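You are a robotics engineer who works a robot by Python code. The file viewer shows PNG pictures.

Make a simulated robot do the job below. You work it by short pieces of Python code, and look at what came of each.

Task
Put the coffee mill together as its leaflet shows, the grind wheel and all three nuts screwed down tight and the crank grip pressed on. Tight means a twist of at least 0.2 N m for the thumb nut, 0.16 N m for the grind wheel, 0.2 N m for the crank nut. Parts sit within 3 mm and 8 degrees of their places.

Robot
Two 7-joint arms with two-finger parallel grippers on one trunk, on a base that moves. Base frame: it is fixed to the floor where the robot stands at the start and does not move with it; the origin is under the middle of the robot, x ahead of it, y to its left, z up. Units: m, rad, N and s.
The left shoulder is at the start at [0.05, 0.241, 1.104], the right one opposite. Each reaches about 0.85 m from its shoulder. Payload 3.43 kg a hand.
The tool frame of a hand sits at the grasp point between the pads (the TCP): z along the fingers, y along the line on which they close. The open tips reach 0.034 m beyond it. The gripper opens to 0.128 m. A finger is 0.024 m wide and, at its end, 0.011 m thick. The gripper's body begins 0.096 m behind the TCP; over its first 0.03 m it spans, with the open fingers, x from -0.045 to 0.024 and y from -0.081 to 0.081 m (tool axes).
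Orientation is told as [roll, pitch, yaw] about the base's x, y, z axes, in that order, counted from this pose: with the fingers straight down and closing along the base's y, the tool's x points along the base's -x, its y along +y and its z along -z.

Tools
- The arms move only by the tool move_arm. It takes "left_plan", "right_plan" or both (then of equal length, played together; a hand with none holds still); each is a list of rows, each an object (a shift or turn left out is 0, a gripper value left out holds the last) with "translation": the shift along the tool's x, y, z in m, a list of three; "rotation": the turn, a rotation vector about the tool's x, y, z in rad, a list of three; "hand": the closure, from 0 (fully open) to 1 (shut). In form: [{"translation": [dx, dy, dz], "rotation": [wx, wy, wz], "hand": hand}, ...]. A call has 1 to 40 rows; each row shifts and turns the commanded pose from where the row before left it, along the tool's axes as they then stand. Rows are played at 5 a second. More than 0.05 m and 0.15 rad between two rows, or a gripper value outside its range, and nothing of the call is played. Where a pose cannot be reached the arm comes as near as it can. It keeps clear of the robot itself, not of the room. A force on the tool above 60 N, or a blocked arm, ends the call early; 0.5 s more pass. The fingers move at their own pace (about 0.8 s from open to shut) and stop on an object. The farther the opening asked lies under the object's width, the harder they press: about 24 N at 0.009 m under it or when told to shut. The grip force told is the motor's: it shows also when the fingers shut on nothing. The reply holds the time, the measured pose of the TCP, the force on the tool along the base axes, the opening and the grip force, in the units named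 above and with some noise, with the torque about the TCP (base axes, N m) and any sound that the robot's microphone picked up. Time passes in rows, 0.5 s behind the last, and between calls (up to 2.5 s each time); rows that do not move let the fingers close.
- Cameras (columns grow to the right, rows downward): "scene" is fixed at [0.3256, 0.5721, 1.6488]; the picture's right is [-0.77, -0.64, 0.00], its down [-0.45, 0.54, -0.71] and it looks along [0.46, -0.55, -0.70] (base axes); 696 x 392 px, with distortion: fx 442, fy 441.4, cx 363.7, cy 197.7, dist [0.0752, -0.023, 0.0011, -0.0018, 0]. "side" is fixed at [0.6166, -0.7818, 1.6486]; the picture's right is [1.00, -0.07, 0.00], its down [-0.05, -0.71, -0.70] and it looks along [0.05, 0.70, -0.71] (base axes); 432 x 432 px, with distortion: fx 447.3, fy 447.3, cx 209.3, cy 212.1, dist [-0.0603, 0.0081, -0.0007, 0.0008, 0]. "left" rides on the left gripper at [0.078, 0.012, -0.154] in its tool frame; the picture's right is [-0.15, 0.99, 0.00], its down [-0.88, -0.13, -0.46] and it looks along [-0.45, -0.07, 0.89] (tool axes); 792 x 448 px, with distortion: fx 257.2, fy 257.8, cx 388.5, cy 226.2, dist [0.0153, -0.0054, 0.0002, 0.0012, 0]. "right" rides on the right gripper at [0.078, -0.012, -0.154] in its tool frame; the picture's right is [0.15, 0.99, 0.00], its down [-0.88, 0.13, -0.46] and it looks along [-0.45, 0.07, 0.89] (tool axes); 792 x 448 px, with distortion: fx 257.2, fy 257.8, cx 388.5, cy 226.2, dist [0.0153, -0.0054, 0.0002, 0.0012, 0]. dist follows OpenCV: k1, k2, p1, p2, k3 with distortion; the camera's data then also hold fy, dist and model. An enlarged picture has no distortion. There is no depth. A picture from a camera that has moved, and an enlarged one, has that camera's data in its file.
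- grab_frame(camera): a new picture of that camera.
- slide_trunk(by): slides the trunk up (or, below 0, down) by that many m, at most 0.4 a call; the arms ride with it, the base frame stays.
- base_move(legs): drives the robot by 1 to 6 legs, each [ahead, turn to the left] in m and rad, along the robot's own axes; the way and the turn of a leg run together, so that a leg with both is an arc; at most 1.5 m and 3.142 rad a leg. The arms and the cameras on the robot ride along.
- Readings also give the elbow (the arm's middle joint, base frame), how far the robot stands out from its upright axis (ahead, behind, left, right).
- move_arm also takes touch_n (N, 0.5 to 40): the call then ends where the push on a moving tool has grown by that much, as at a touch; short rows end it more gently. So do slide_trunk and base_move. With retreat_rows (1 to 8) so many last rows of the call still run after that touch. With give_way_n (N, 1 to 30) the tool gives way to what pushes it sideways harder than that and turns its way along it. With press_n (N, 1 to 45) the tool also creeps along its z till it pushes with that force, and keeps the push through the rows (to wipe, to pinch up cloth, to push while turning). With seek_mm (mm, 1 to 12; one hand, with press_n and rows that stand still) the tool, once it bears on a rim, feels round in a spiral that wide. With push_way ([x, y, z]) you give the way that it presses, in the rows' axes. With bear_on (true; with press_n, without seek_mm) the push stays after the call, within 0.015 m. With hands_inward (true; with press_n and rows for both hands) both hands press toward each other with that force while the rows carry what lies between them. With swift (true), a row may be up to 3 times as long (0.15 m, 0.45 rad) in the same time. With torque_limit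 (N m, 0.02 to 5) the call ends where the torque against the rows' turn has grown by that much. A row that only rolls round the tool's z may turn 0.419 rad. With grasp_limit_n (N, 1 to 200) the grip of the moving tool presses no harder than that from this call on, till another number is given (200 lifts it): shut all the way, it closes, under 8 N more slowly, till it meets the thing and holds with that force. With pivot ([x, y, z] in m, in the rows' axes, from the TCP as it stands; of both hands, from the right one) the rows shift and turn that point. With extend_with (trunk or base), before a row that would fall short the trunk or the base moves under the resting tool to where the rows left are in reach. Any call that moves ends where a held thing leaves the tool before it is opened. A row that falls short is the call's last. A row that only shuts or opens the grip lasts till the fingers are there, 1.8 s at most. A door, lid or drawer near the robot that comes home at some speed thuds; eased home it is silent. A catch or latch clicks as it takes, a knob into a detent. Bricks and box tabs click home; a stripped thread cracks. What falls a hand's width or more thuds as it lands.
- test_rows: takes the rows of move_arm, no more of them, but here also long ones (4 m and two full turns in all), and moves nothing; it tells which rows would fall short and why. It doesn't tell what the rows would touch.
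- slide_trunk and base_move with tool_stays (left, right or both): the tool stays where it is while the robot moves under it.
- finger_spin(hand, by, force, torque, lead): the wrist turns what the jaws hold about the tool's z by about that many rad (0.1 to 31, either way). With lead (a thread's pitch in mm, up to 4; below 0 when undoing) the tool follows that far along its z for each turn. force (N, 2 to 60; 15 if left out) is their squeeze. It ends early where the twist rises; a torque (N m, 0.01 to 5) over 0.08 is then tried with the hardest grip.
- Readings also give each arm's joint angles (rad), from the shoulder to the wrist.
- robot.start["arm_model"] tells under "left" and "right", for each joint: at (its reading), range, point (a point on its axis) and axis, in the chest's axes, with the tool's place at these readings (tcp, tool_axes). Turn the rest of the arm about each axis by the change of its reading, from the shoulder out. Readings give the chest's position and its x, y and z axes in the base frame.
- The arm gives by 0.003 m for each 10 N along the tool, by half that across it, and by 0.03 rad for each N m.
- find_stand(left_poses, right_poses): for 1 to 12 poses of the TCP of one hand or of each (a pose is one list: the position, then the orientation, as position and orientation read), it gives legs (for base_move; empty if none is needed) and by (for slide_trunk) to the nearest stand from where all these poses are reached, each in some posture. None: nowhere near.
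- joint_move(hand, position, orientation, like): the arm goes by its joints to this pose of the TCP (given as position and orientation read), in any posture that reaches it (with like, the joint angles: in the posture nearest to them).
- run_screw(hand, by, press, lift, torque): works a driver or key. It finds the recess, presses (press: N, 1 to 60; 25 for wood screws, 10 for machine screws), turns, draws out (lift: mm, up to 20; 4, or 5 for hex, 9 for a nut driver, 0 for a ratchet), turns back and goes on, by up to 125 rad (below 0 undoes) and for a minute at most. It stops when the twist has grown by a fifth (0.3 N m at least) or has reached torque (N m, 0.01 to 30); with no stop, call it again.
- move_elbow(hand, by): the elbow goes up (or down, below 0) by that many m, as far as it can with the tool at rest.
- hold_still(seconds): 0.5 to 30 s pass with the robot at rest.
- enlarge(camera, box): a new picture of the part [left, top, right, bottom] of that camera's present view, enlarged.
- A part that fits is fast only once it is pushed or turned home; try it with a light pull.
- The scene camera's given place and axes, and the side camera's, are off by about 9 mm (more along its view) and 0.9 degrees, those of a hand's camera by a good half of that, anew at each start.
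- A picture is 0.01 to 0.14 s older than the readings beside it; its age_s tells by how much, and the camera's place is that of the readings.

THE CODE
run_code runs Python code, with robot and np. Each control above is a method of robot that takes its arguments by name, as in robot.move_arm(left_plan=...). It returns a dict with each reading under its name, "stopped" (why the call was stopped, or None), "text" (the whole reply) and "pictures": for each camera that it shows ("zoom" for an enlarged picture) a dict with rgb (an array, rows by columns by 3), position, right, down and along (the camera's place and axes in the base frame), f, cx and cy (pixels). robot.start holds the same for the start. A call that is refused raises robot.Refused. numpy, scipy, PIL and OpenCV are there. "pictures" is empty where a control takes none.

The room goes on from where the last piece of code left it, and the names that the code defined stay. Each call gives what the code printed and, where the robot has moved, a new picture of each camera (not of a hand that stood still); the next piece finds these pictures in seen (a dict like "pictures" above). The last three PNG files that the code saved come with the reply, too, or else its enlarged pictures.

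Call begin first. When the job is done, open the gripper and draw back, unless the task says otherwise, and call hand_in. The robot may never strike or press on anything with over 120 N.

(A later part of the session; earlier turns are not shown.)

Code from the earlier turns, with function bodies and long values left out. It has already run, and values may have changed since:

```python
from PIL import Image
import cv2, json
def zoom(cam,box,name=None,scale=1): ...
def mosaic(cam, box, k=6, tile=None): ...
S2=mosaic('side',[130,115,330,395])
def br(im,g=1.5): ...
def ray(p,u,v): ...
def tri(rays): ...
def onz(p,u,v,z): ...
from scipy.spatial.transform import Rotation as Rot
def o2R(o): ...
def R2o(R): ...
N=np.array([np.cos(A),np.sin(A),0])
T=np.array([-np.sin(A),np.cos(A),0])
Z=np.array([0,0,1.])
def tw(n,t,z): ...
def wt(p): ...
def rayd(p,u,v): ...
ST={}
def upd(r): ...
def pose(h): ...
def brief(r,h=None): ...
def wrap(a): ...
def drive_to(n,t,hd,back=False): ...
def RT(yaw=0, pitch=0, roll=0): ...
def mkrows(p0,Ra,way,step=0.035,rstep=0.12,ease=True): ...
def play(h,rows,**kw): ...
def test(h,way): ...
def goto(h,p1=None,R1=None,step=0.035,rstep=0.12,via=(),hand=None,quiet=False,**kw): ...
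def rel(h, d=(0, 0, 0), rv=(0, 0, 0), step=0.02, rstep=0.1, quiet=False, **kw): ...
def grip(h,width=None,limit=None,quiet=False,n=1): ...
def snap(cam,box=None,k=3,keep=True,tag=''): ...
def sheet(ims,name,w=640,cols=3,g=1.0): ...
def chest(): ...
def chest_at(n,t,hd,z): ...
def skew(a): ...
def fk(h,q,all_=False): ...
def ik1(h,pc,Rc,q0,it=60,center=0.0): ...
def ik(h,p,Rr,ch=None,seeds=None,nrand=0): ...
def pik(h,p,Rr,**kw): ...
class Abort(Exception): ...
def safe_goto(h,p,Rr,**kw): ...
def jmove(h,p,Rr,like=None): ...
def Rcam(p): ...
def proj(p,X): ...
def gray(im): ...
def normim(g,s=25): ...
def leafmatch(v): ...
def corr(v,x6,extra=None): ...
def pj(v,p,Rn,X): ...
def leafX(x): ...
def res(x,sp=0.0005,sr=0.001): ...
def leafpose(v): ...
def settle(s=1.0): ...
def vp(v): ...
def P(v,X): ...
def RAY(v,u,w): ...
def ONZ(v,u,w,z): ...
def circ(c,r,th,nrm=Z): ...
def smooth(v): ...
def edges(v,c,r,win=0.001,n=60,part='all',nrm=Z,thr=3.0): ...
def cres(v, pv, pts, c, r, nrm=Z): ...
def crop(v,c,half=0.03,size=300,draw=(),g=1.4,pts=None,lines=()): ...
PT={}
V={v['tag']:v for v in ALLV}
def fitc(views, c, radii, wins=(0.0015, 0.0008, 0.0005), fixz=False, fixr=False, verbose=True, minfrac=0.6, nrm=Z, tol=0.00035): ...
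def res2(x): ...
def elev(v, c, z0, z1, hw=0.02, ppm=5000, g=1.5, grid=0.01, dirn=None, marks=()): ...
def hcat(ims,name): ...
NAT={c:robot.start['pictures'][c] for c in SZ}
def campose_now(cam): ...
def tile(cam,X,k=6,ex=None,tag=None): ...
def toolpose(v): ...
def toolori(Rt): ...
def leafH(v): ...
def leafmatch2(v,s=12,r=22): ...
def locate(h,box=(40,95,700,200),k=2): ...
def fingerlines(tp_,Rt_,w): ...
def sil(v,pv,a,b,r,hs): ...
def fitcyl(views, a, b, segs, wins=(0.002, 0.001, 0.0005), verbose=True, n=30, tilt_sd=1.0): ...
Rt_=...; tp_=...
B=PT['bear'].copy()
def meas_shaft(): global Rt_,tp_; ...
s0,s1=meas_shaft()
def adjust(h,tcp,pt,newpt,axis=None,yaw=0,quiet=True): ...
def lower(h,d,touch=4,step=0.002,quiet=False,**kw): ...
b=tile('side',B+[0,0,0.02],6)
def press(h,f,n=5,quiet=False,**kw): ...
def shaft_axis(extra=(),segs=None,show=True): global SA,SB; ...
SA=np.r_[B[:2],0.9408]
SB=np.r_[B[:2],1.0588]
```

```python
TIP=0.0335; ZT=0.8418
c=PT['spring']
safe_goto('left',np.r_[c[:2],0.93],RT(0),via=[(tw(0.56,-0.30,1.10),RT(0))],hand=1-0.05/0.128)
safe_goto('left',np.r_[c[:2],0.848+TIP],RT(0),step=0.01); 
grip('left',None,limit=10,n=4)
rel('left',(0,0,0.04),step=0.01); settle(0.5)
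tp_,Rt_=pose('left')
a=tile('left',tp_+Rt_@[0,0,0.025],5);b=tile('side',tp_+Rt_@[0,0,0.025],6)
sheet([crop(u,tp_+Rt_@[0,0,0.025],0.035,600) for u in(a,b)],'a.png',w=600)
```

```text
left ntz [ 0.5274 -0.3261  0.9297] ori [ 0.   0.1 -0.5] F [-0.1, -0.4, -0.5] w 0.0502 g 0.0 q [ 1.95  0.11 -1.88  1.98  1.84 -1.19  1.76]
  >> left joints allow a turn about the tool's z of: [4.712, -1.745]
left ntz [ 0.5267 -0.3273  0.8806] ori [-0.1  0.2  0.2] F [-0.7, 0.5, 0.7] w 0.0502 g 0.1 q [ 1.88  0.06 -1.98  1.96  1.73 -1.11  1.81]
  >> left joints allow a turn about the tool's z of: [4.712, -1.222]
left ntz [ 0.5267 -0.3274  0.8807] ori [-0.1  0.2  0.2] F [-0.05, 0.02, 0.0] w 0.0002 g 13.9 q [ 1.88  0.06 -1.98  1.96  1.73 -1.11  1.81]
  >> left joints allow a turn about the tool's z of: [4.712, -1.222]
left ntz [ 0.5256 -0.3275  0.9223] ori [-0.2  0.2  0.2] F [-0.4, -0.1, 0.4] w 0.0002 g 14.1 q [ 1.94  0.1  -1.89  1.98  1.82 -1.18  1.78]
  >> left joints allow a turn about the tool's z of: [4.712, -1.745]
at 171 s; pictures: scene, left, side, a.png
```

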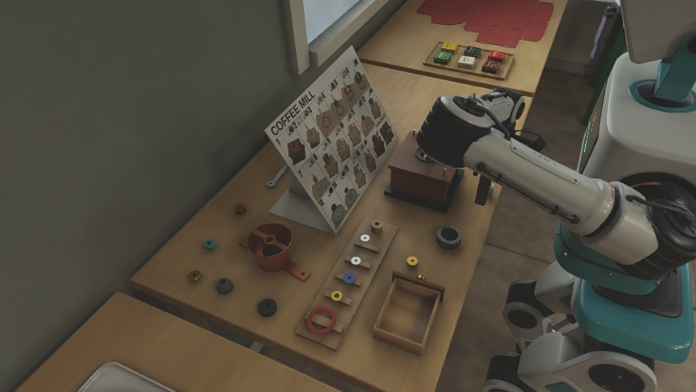

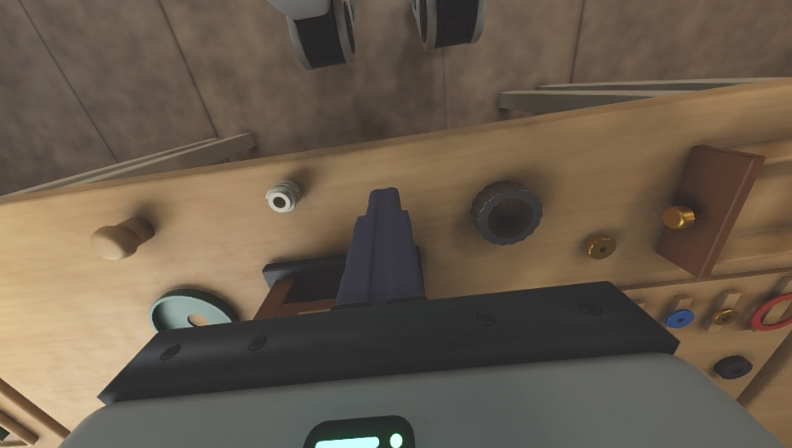

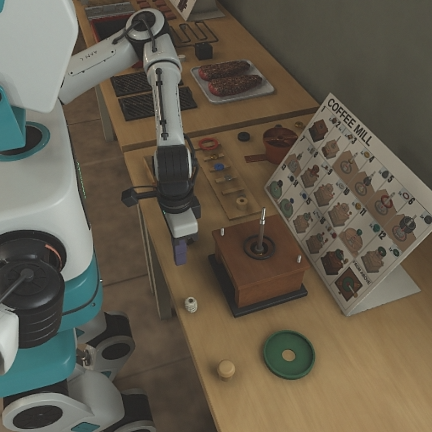

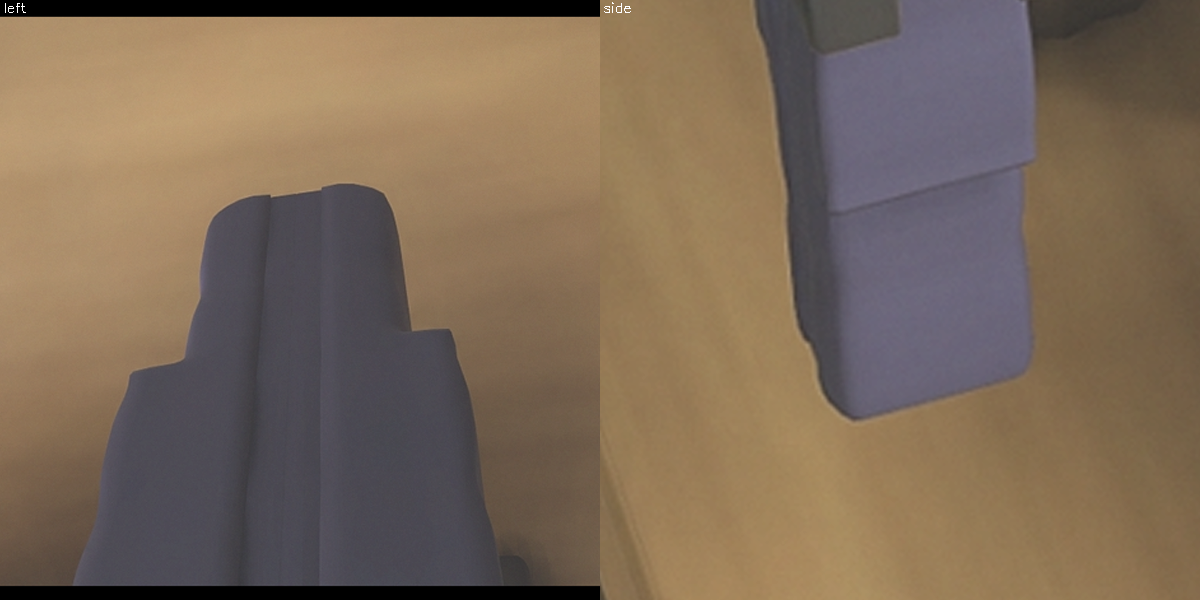

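```python
HIST=[]
def upd(r):
    if 'left_position' in r:
        ST.update({k:v for k,v in r.items() if k not in('pictures',)}); HIST.append(r); del HIST[:-60]
    return r
safe_goto('left',tw(0.53,-0.39,0.97),RT(0),hand=1-0.05/0.128); settle()
g0=onz(NAT['side'],190,300,0.87); print(wt(g0))
v=snap('left',box=[200,60,400,200],k=2,keep=False,tag='left'); b=tile('side',g0,6)
sheet([crop(u,g0,0.035,600) for u in(v,b)],'a.png',w=600)
print(wt(fitc([v,b],g0,[(0.00529,'all')],wins=(0.004,0.003,0.002,0.001,0.0005),fixr=True)[0]))
```

```text
left ntz [ 0.5312 -0.3897  0.9703] ori [0.1 0.2 0.2] F [0.4, -0.1, -1.0] w 0.0502 g 0.1 q [ 1.98 -0.06 -1.78  1.75  1.95 -1.29  1.72]
  >> left joints allow a turn about the tool's z of: [4.712, -1.571]
[ 0.5213 -0.4155  0.87  ]
[ 0.5216 -0.4171  0.8681] r [5.29] good 2 / 2 [1. 1.]
[ 0.5216 -0.4171  0.8681]
at 174 s; pictures: scene, left, side, a.png
```

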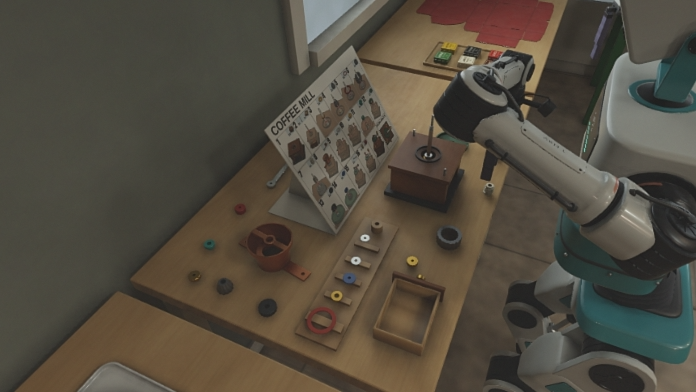

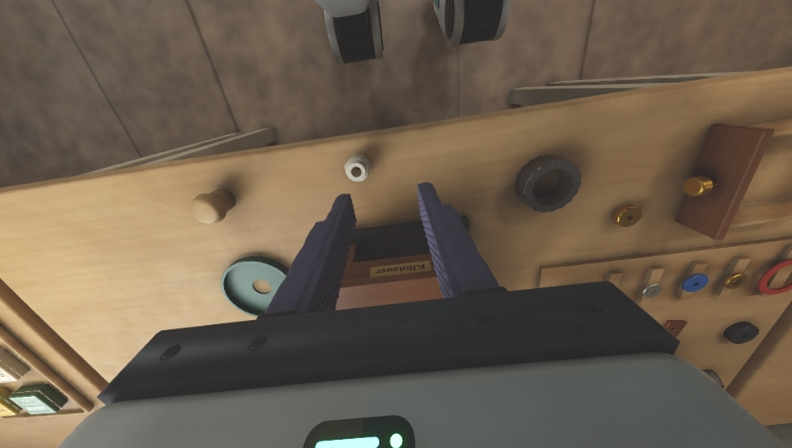

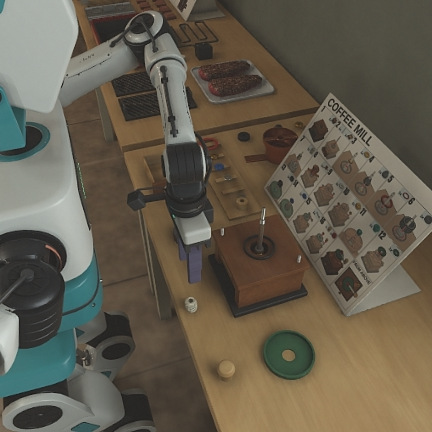

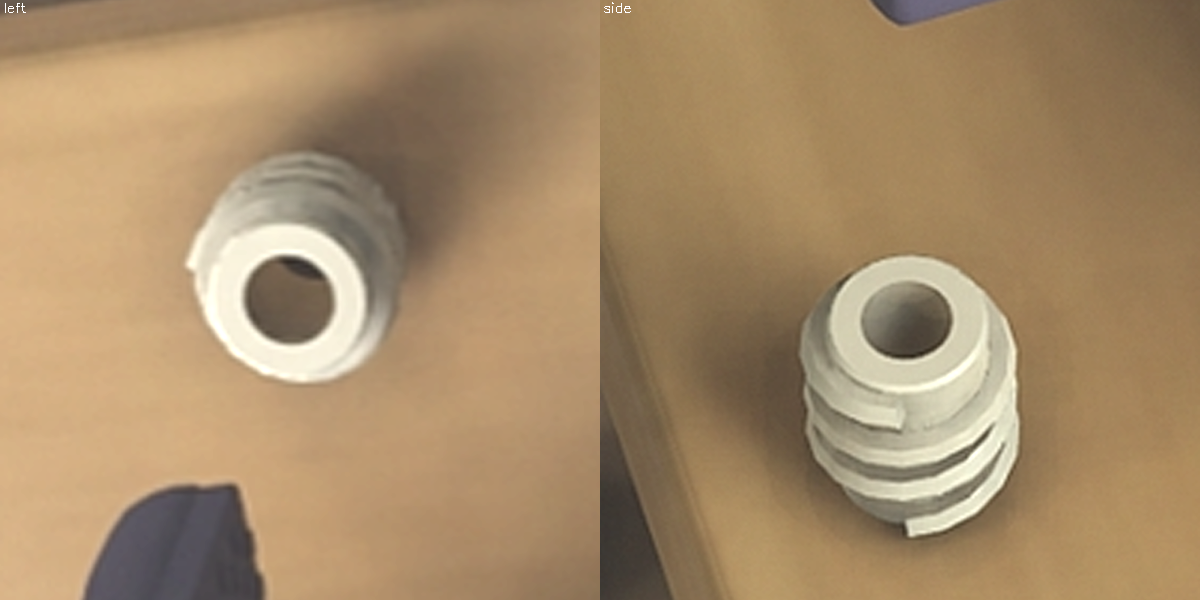

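```python
def check_part(h,c,radii,half=0.03,name='a.png',wins=(0.002,0.001,0.0005),extra=()):
    a=tile(h,c,5); cc,_,good=fitc([a],c,radii,wins=wins,fixz=True,fixr=True,minfrac=0.5)
    tp_,Rt_=toolpose(a); d=Rt_.T@(cc-tp_); print('   part in tool (mm)',np.round(d*1000,2))
    sheet([crop(a,c,half,500,draw=[(cc+Z*(r[2] if len(r)>2 else 0),r[0]) for r in radii])]+[crop(tile(e,c,6),c,half,500) for e in extra],name,w=500)
    return (len(good)>0),tw(*wt(cc-tp_)),d
c=tw(0.5216,-0.4171,0.870)
safe_goto('left',np.r_[c[:2],0.93],RT(0))
settle(0.6); ok,dw,d=check_part('left',c,[(0.00529,'all')])
if ok:
    safe_goto('left',np.r_[c[:2],0.848+TIP],RT(0),step=0.01); settle(0.6)
    ok,dw,d=check_part('left',c,[(0.00529,'all')])
if ok:
    grip('left',None,limit=10,n=3)
```

```text
left ntz [ 0.5213 -0.4173  0.9299] ori [ 0.1 -0.3 -0.2] F [1.1, 0.2, 1.2] w 0.0502 g 0.1 q [ 1.92 -0.18 -1.83  1.68  1.89 -1.23  1.77]
  >> left joints allow a turn about the tool's z of: [4.712, -1.222]
[ 0.5212 -0.417   0.87  ] r [5.29] good 1 / 1 [1.]
   part in tool (mm) [ 0.89  0.02 59.13]
left ntz [ 0.5221 -0.4166  0.8801] ori [-0.2  0.1 -0.1] F [-0.4, 0.3, -0.3] w 0.0502 g 0.0 q [ 1.84 -0.2  -1.92  1.67  1.82 -1.15  1.78]
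  >> left joints allow a turn about the tool's z of: [4.712, -1.222]
[ 0.5216 -0.4173  0.87  ] r [5.29] good 1 / 1 [1.]
   part in tool (mm) [ 0.69 -0.52 10.97]
left ntz [ 0.522  -0.4164  0.8804] ori [-0.2  0.1 -0.1] F [-0.06, 0.0, 0.04] w 0.0214 g 9.1 q [ 1.84 -0.2  -1.92  1.67  1.82 -1.15  1.78]
  >> left joints allow a turn about the tool's z of: [4.712, -1.222]
at 181 s; pictures: scene, left, side, a.png
```

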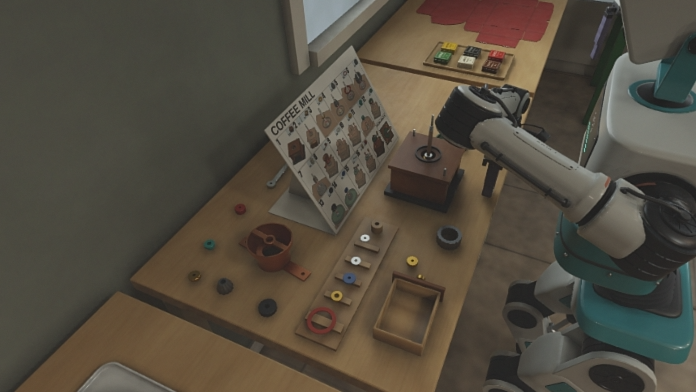

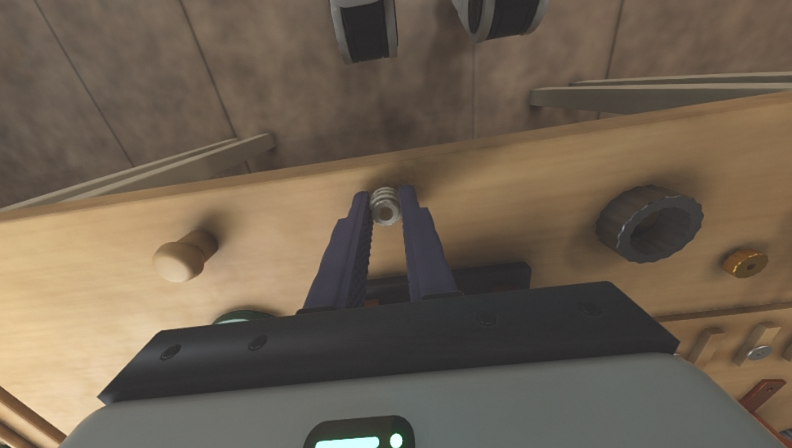

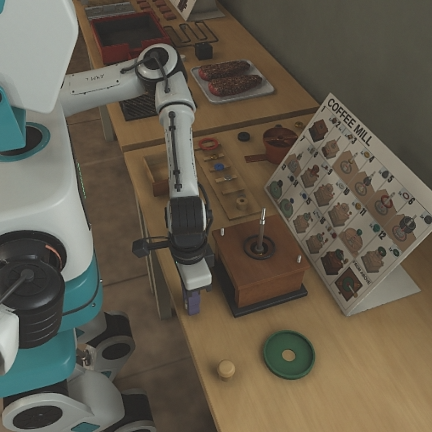

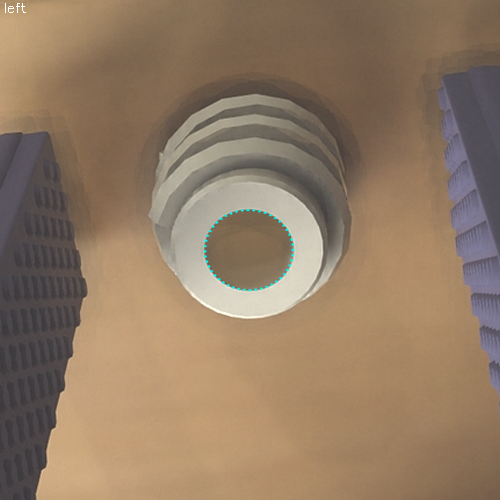

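```python
rel('left',(0,0,0.06),step=0.015,quiet=True)
safe_goto('left',tw(0.645,-0.205,0.89),RT(0),via=[(tw(0.53,-0.23,0.95),RT(0)),(tw(0.645,-0.205,0.94),RT(0))],step=0.025)
lower('left',0.015,touch=2,step=0.001)
grip('left',0.05,n=2,quiet=True); rel('left',(0,0,0.07),quiet=True); settle(0.6)
ok,dw,d=check_part('left',tw(0.645,-0.205,0.870),[(0.00529,'all')],wins=(0.003,0.002,0.001))
# view of the drawer's opening from the front
safe_goto('left',tw(0.55,-0.387,0.93),RT(0,-35),via=[(tw(0.55,-0.25,1.0),RT(0))],hand=0); settle()
vf=snap('left',box=[190,60,560,200],k=3,keep=False,tag='front'); Image.fromarray(br(vf['rgb'],1.5)[::-1,::-1]).save('b.png'); print(vf['rgb'].shape)
```

```text
left ntz [ 0.6452 -0.2048  0.8906] ori [ 0.2  0.  -0.2] F [-0.1, 0.3, -0.4] w 0.0214 g 9.5 q [ 1.85  0.46 -2.02  1.83  1.74 -1.2   1.29]
  >> left joints allow a turn about the tool's z of: [4.189, -1.745]
left ntz [ 0.6453 -0.2044  0.881 ] ori [ 0.2  0.  -0.2] F [-0.2, 0.3, 0.3] w 0.0214 g 9.4 q [ 1.83  0.45 -2.03  1.83  1.72 -1.19  1.3 ]
STOPPED: stopped in row 13 (left hand): the force on the tool changed by as much as was asked; the commanded pose now lies on the row's line, as far along as the tool got
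  >> left joints allow a turn about the tool's z of: [4.189, -1.745] | stopped in row 13 (left hand): the force on the tool changed by as much as was asked; the commanded pose now lies on the row's line, as far along as the tool got
   went down 9.6 of 15.0 mm
[ 0.6463 -0.205   0.87  ] r [5.29] good 1 / 1 [1.]
   part in tool (mm) [ 0.38  0.24 80.98]
left ntz [ 0.5513 -0.3885  0.9303] ori [  0.1 -35.1   0. ] F [-0.6, 0.5, -0.7] w 0.1282 g 0.1 q [ 1.79 -0.22 -1.82  2.01  1.16 -1.61  2.28]
  >> left joints allow a turn about the tool's z of: [1.745, -0.873]
(823, 1458, 3)
at 200 s; pictures: scene, left, side, a.png, b.png
```

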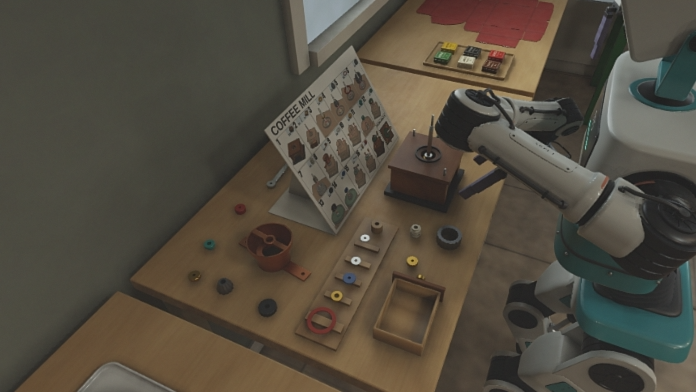

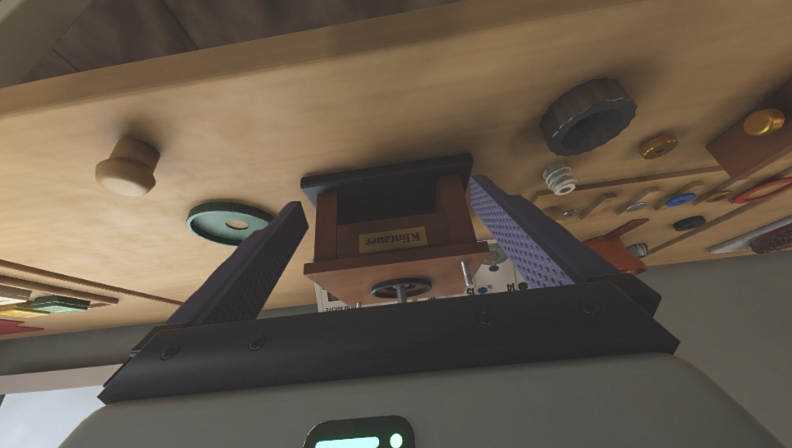

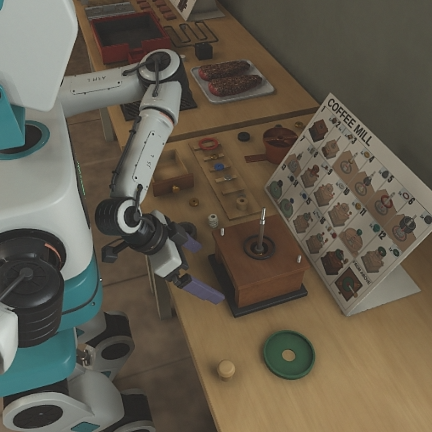

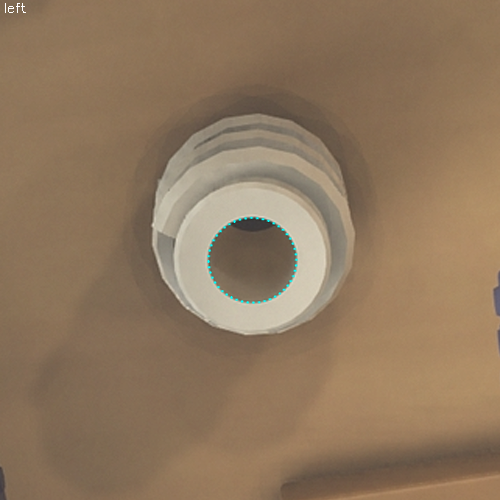

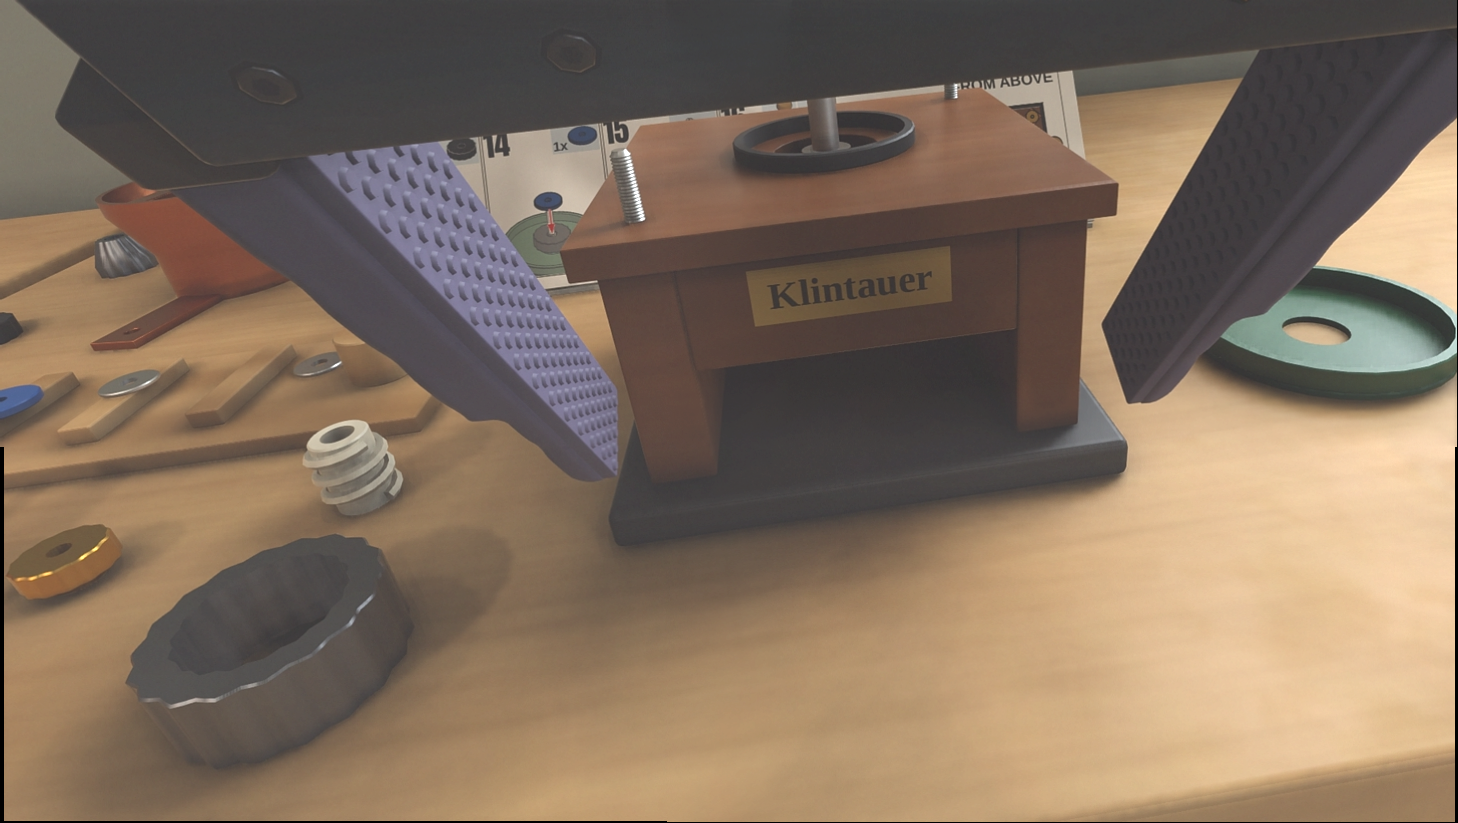

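```python
def ortho(v,axis,val,r1,r2,ppm=5000,g=1.6,grid=0.01):
    # axis 'z': right=-t, up=n ; axis 'n': right=-t, up=z ; axis 't': right=n, up=z
    a=np.arange(r1[0],r1[1],np.sign(r1[1]-r1[0])/ppm); b=np.arange(r2[1],r2[0],-1/ppm); aa,bb=np.meshgrid(a,b); cc=np.full_like(aa,val)
    n_,t_,z_={'z':(bb,aa,cc),'n':(cc,aa,bb),'t':(aa,cc,bb)}[axis]
    X=n_[...,None]*N+t_[...,None]*T+z_[...,None]*Z; uv=P(v,X.reshape(-1,3)).reshape(*aa.shape,2).astype(np.float32)
    im=br(cv2.remap(v['rgb'],uv[...,0],uv[...,1],cv2.INTER_CUBIC),g).copy()
    ga=np.arange(np.ceil(min(r1)/grid)*grid,max(r1),grid); gb=np.arange(np.ceil(r2[0]/grid)*grid,r2[1],grid)
    for i,u in enumerate(ga):
        xx=int(round(abs(u-r1[0])*ppm))
        if i%2==0: cv2.putText(im,'%d'%round(u*1000),(xx-14,12),0,0.38,(0,255,255),1)
        for w in gb: cv2.circle(im,(xx,int(round((r2[1]-w)*ppm))),1,(0,255,255),-1)
    for w in gb: cv2.putText(im,'%d'%round(w*1000),(1,int(round((r2[1]-w)*ppm))+4),0,0.38,(0,255,255),1)
    return im
hh,ww=vf['rgb'].shape[:2]
fl=lambda u,w:(ww-1-u,hh-1-w)
for nm,a,b in [('body front right bottom',(1078,424),(666,1163)),('top FR',(1117,183),(665,1046)),('top FL',(561,252),(503,706))]:
    X,e=tri([RAY(vf,*fl(*a)),RAY(S2,*b)]);print(nm,wt(X),e)
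Image.fromarray(ortho(vf,'n',0.6125,(-0.30,-0.475),(0.835,0.95),ppm=7000)).save('a.png')
hcat([ortho(V[t],'z',0.881,(0.09,-0.09),(0.52,0.66),ppm=5000) for t in ('l1','S1')],'b.png')
hcat([ortho(V[t],'t',-0.055,(0.52,0.66),(0.83,0.90),ppm=5000) for t in ('S2','m9')],'c.png')
```

```text
body front right bottom [ 0.6124 -0.4584  0.8554] [0.0010025130567614961, 0.0010025130567614933]
top FR [ 0.606  -0.4653  0.9397] [0.0008241440884269711, 0.0008241440884270143]
top FL [ 0.6052 -0.3099  0.94  ] [0.00029878803168888575, 0.00029878803168876183]
at 200 s; pictures: a.png, b.png, c.png
```

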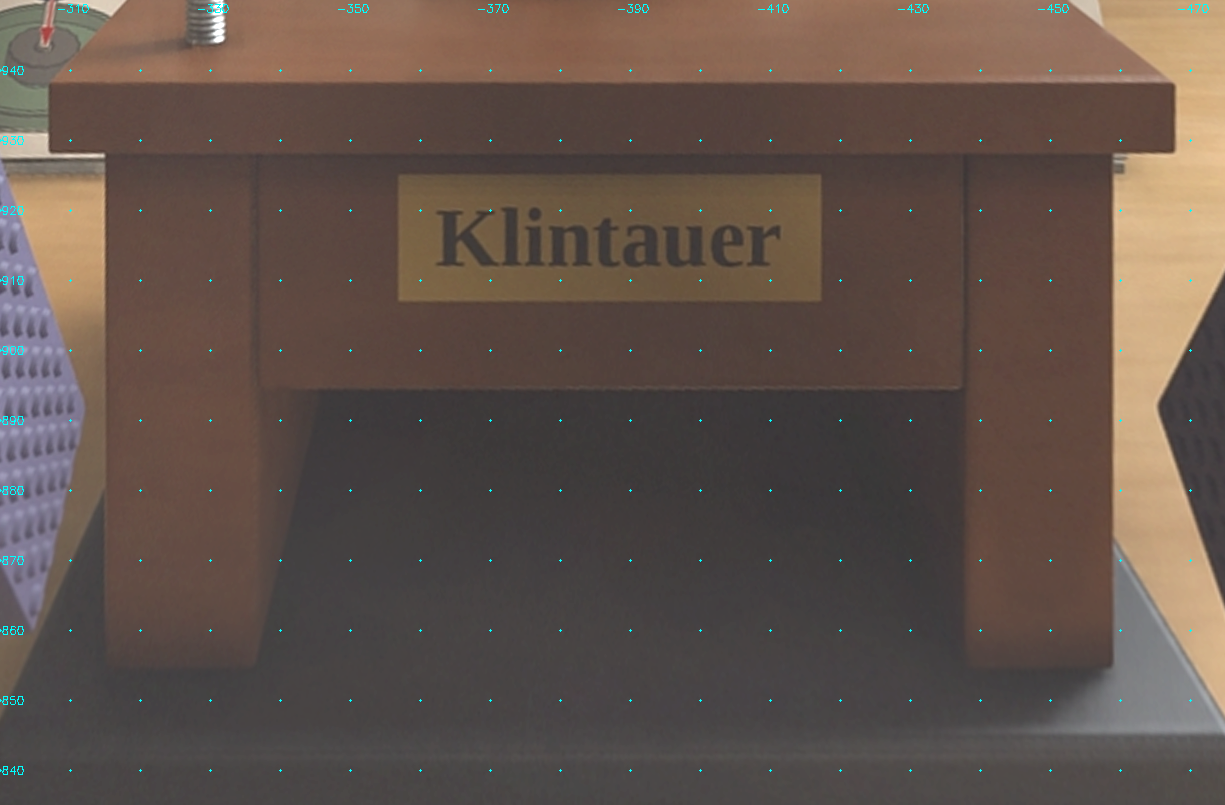

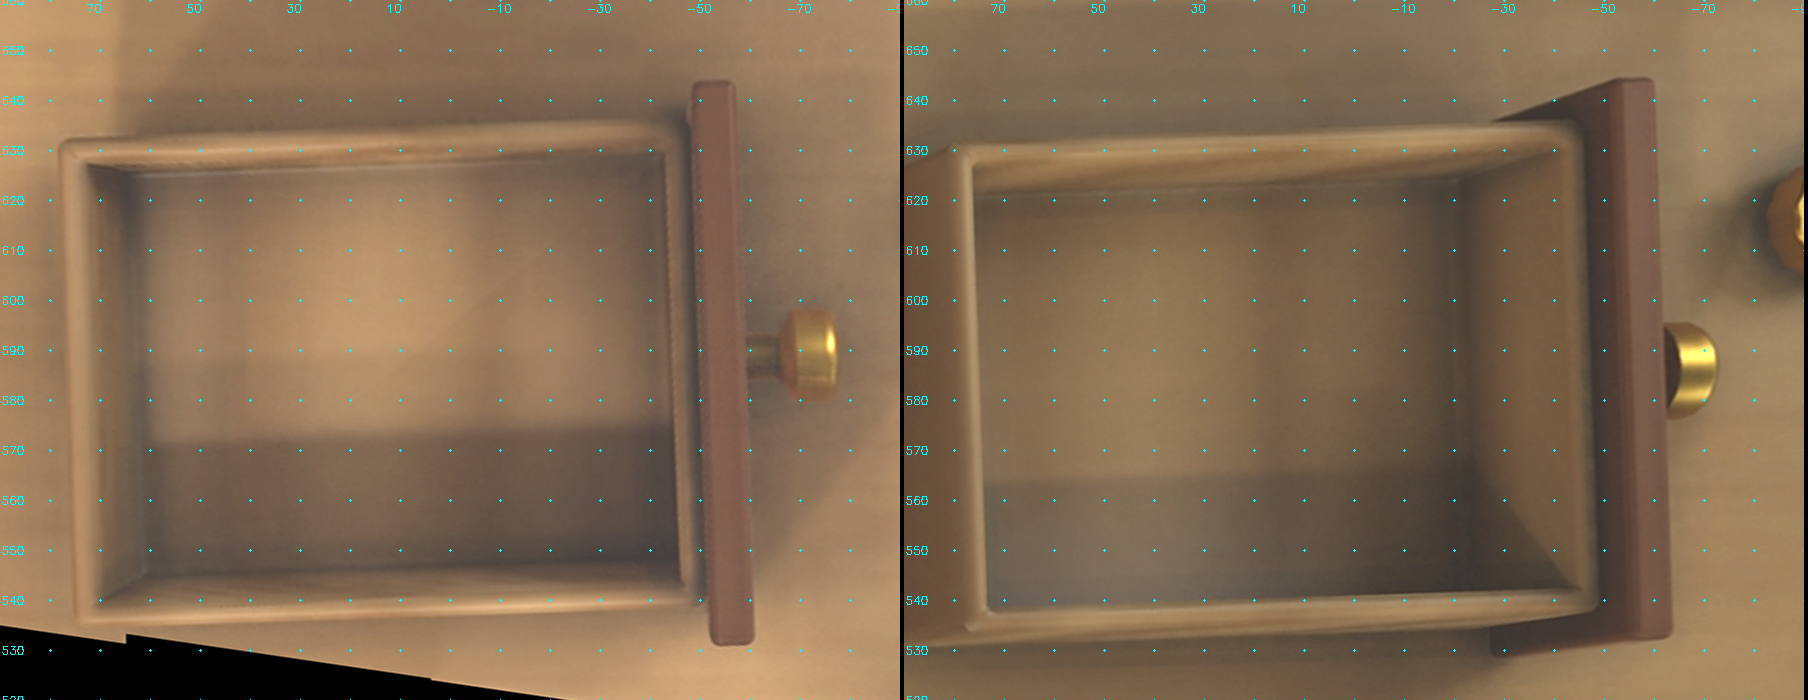

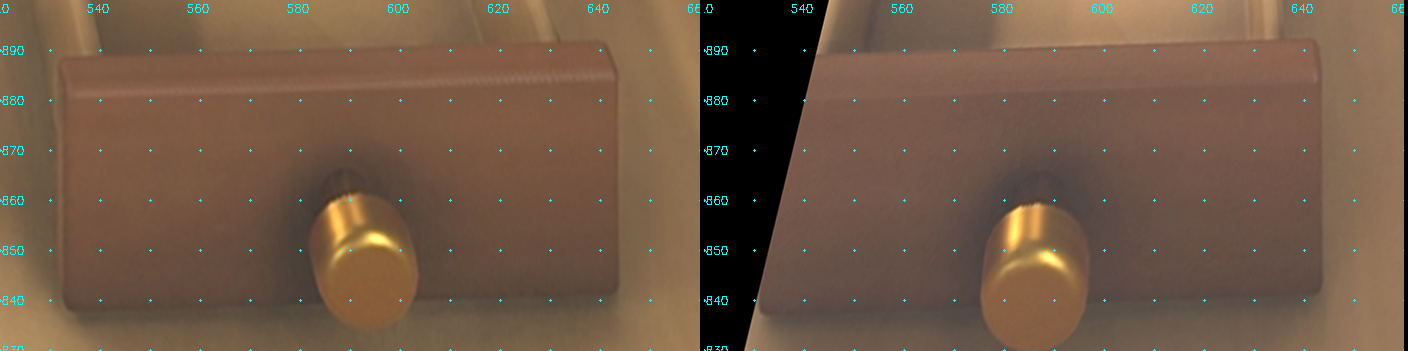

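```python
gd=tw(0.5866,-0.028,0)
safe_goto('left',tw(0.58,-0.15,1.02),RT(30),via=[(tw(0.54,-0.35,1.0),RT(0,-10))])
safe_goto('left',gd+Z*0.95,RT(92)); settle(0.8)
v=snap('left',box=[190,60,560,200],k=2,keep=False,tag='left')
Image.fromarray(ortho(v,'z',0.880,(0.09,-0.09),(0.51,0.67),ppm=5000)).save('a.png'); print(wt(toolpose(v)[0]),toolori(toolpose(v)[1]))
```

```text
left ntz [ 0.5794 -0.1481  1.0197] ori [ 0.   0.2 30.2] F [-1.1, 0.3, 0.3] w 0.1282 g 0.0 q [ 1.77  0.77 -1.47  2.13  1.82 -1.69  1.91]
  >> left joints allow a turn about the tool's z of: [4.887, -1.047]
left ntz [ 0.5848 -0.0281  0.9485] ori [ 0.1  0.2 91.9] F [0.3, -0.3, -0.2] w 0.1282 g 0.1 q [ 1.65  1.18 -1.59  2.18  1.63 -1.59  2.62]
  >> left joints allow a turn about the tool's z of: [5.585, -0.349]
[ 0.5871 -0.0283  0.9495] [ 0.1   0.22 91.71]
at 207 s; pictures: scene, left, side, a.png
```

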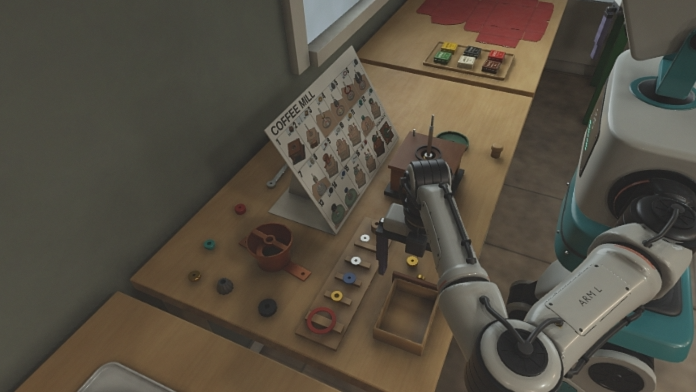

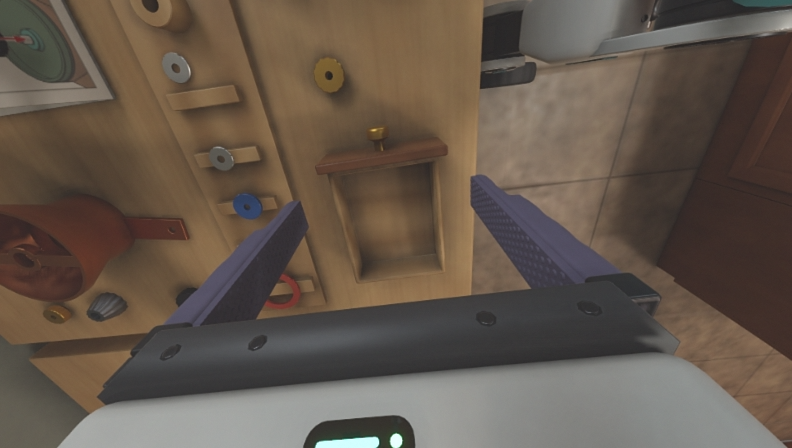

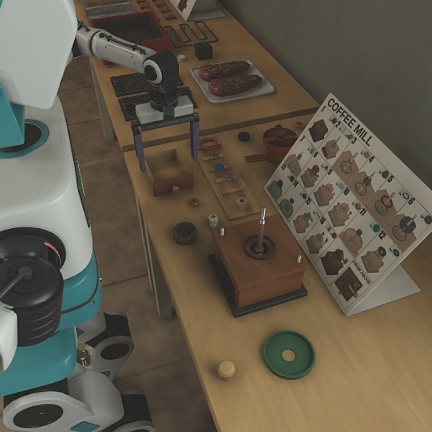

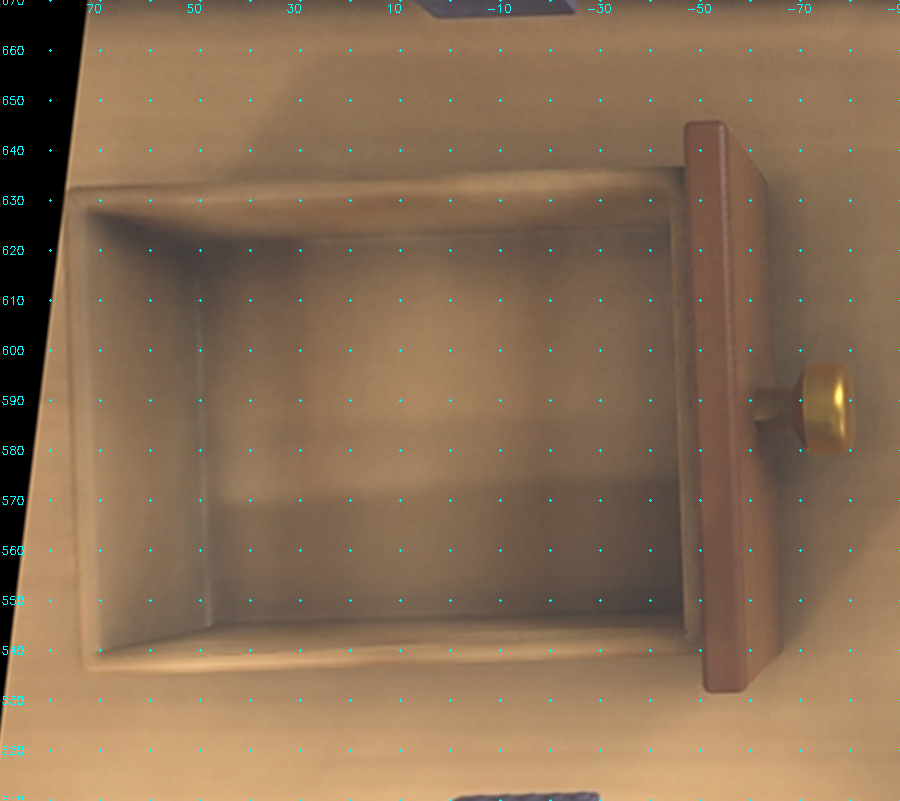

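```python
r=rel('left',(0,0,-0.068),step=0.005,touch_n=4); settle(0.6)
v=snap('left',box=[190,60,560,200],k=2,keep=False,tag='left'); o1=ortho(v,'z',0.880,(0.09,-0.09),(0.51,0.67),ppm=4000)
if not r['stopped']:
    grip('left',None,limit=22,n=3)
    if 0.09<ST['left_width']<0.102:
        rel('left',(0,0,0.07),step=0.012); settle(0.8)
b=tile('side',pose('left')[0]+[0,0.02,-0.03],3.5)
hcat([o1,br(cv2.resize(b['rgb'],None,fx=1.5,fy=1.5))],'a.png')
```

```text
left ntz [ 0.5854 -0.028   0.8812] ori [ 0.2  0.1 92.2] F [0.4, 0.0, 0.5] w 0.1282 g 0.1 q [ 1.5   1.17 -1.67  2.17  1.46 -1.45  2.63]
  >> left joints allow a turn about the tool's z of: [5.585, -0.349]
left ntz [ 0.5855 -0.028   0.8815] ori [ 0.1  0.1 92.2] F [-0.07, -0.16, 0.11] w 0.0985 g 23.7 q [ 1.5   1.17 -1.67  2.17  1.46 -1.45  2.63]
  >> left joints allow a turn about the tool's z of: [5.585, -0.349]
left ntz [ 0.5856 -0.028   0.9526] ori [ 0.3 -0.3 92.1] F [-0.8, -0.8, -0.8] w 0.0985 g 23.9 q [ 1.63  1.17 -1.58  2.18  1.62 -1.6   2.63]
  >> left joints allow a turn about the tool's z of: [5.585, -0.349]
at 215 s; pictures: scene, left, side, a.png
```

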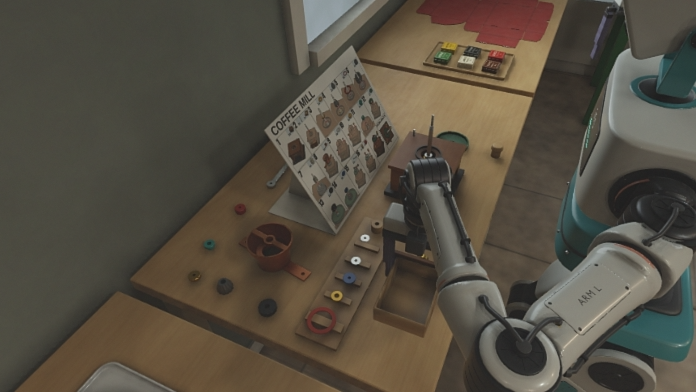

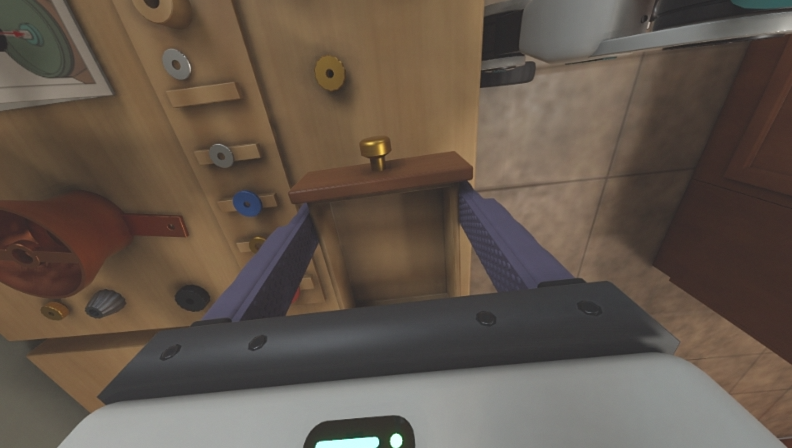

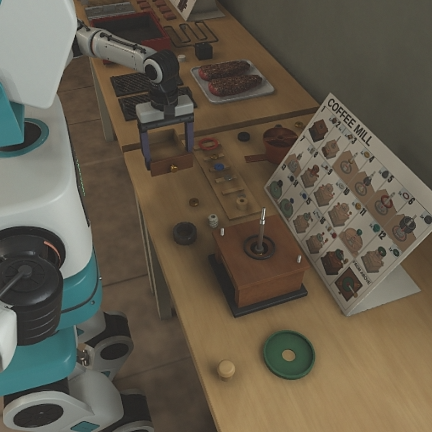

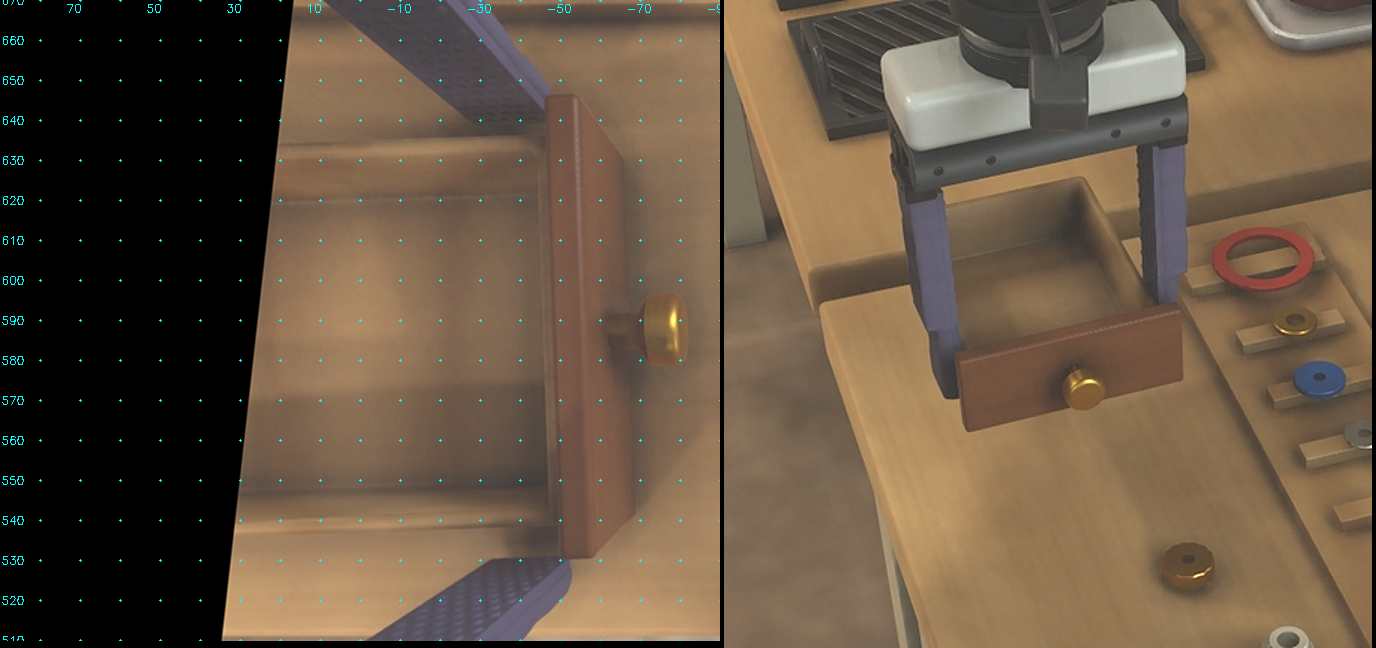

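```python
safe_goto('left',tw(0.485,-0.3872,0.95),RT(0),via=[(tw(0.55,-0.10,0.955),RT(30)),(tw(0.49,-0.22,0.955),RT(0))],step=0.02,rstep=0.08)
safe_goto('left',tw(0.495,-0.3872,0.897),RT(0),step=0.01); settle(1.0)
v=snap('left',box=[190,90,560,200],k=2,keep=False,tag='left'); b=mosaic('side',[150,235,250,320],5); b['cam']='side'
print(wt(toolpose(v)[0]),toolori(toolpose(v)[1]))
hcat([ortho(b,'t',-0.436,(0.45,0.64),(0.835,0.93),ppm=6000)],'a.png')
hcat([ortho(u,'z',0.8955,(-0.31,-0.465),(0.45,0.64),ppm=5000) for u in (v,b)],'b.png')
```

```text
left ntz [ 0.4836 -0.3886  0.95  ] ori [-0.4 -0.1 -0.3] F [-0.4, -0.5, -1.1] w 0.0985 g 24.4 q [ 1.65 -0.06 -1.55  1.89  1.65 -1.55  1.96]
  >> left joints allow a turn about the tool's z of: [4.887, -1.047]
left ntz [ 0.4949 -0.386   0.897 ] ori [0.2 0.1 0.1] F [0.2, 0.3, -1.7] w 0.0985 g 24.3 q [ 1.57 -0.06 -1.66  1.86  1.54 -1.49  1.93]
  >> left joints allow a turn about the tool's z of: [4.887, -1.047]
[ 0.4958 -0.3863  0.897 ] [ 0.18 -0.23  0.22]
at 227 s; pictures: scene, left, side, a.png, b.png
```

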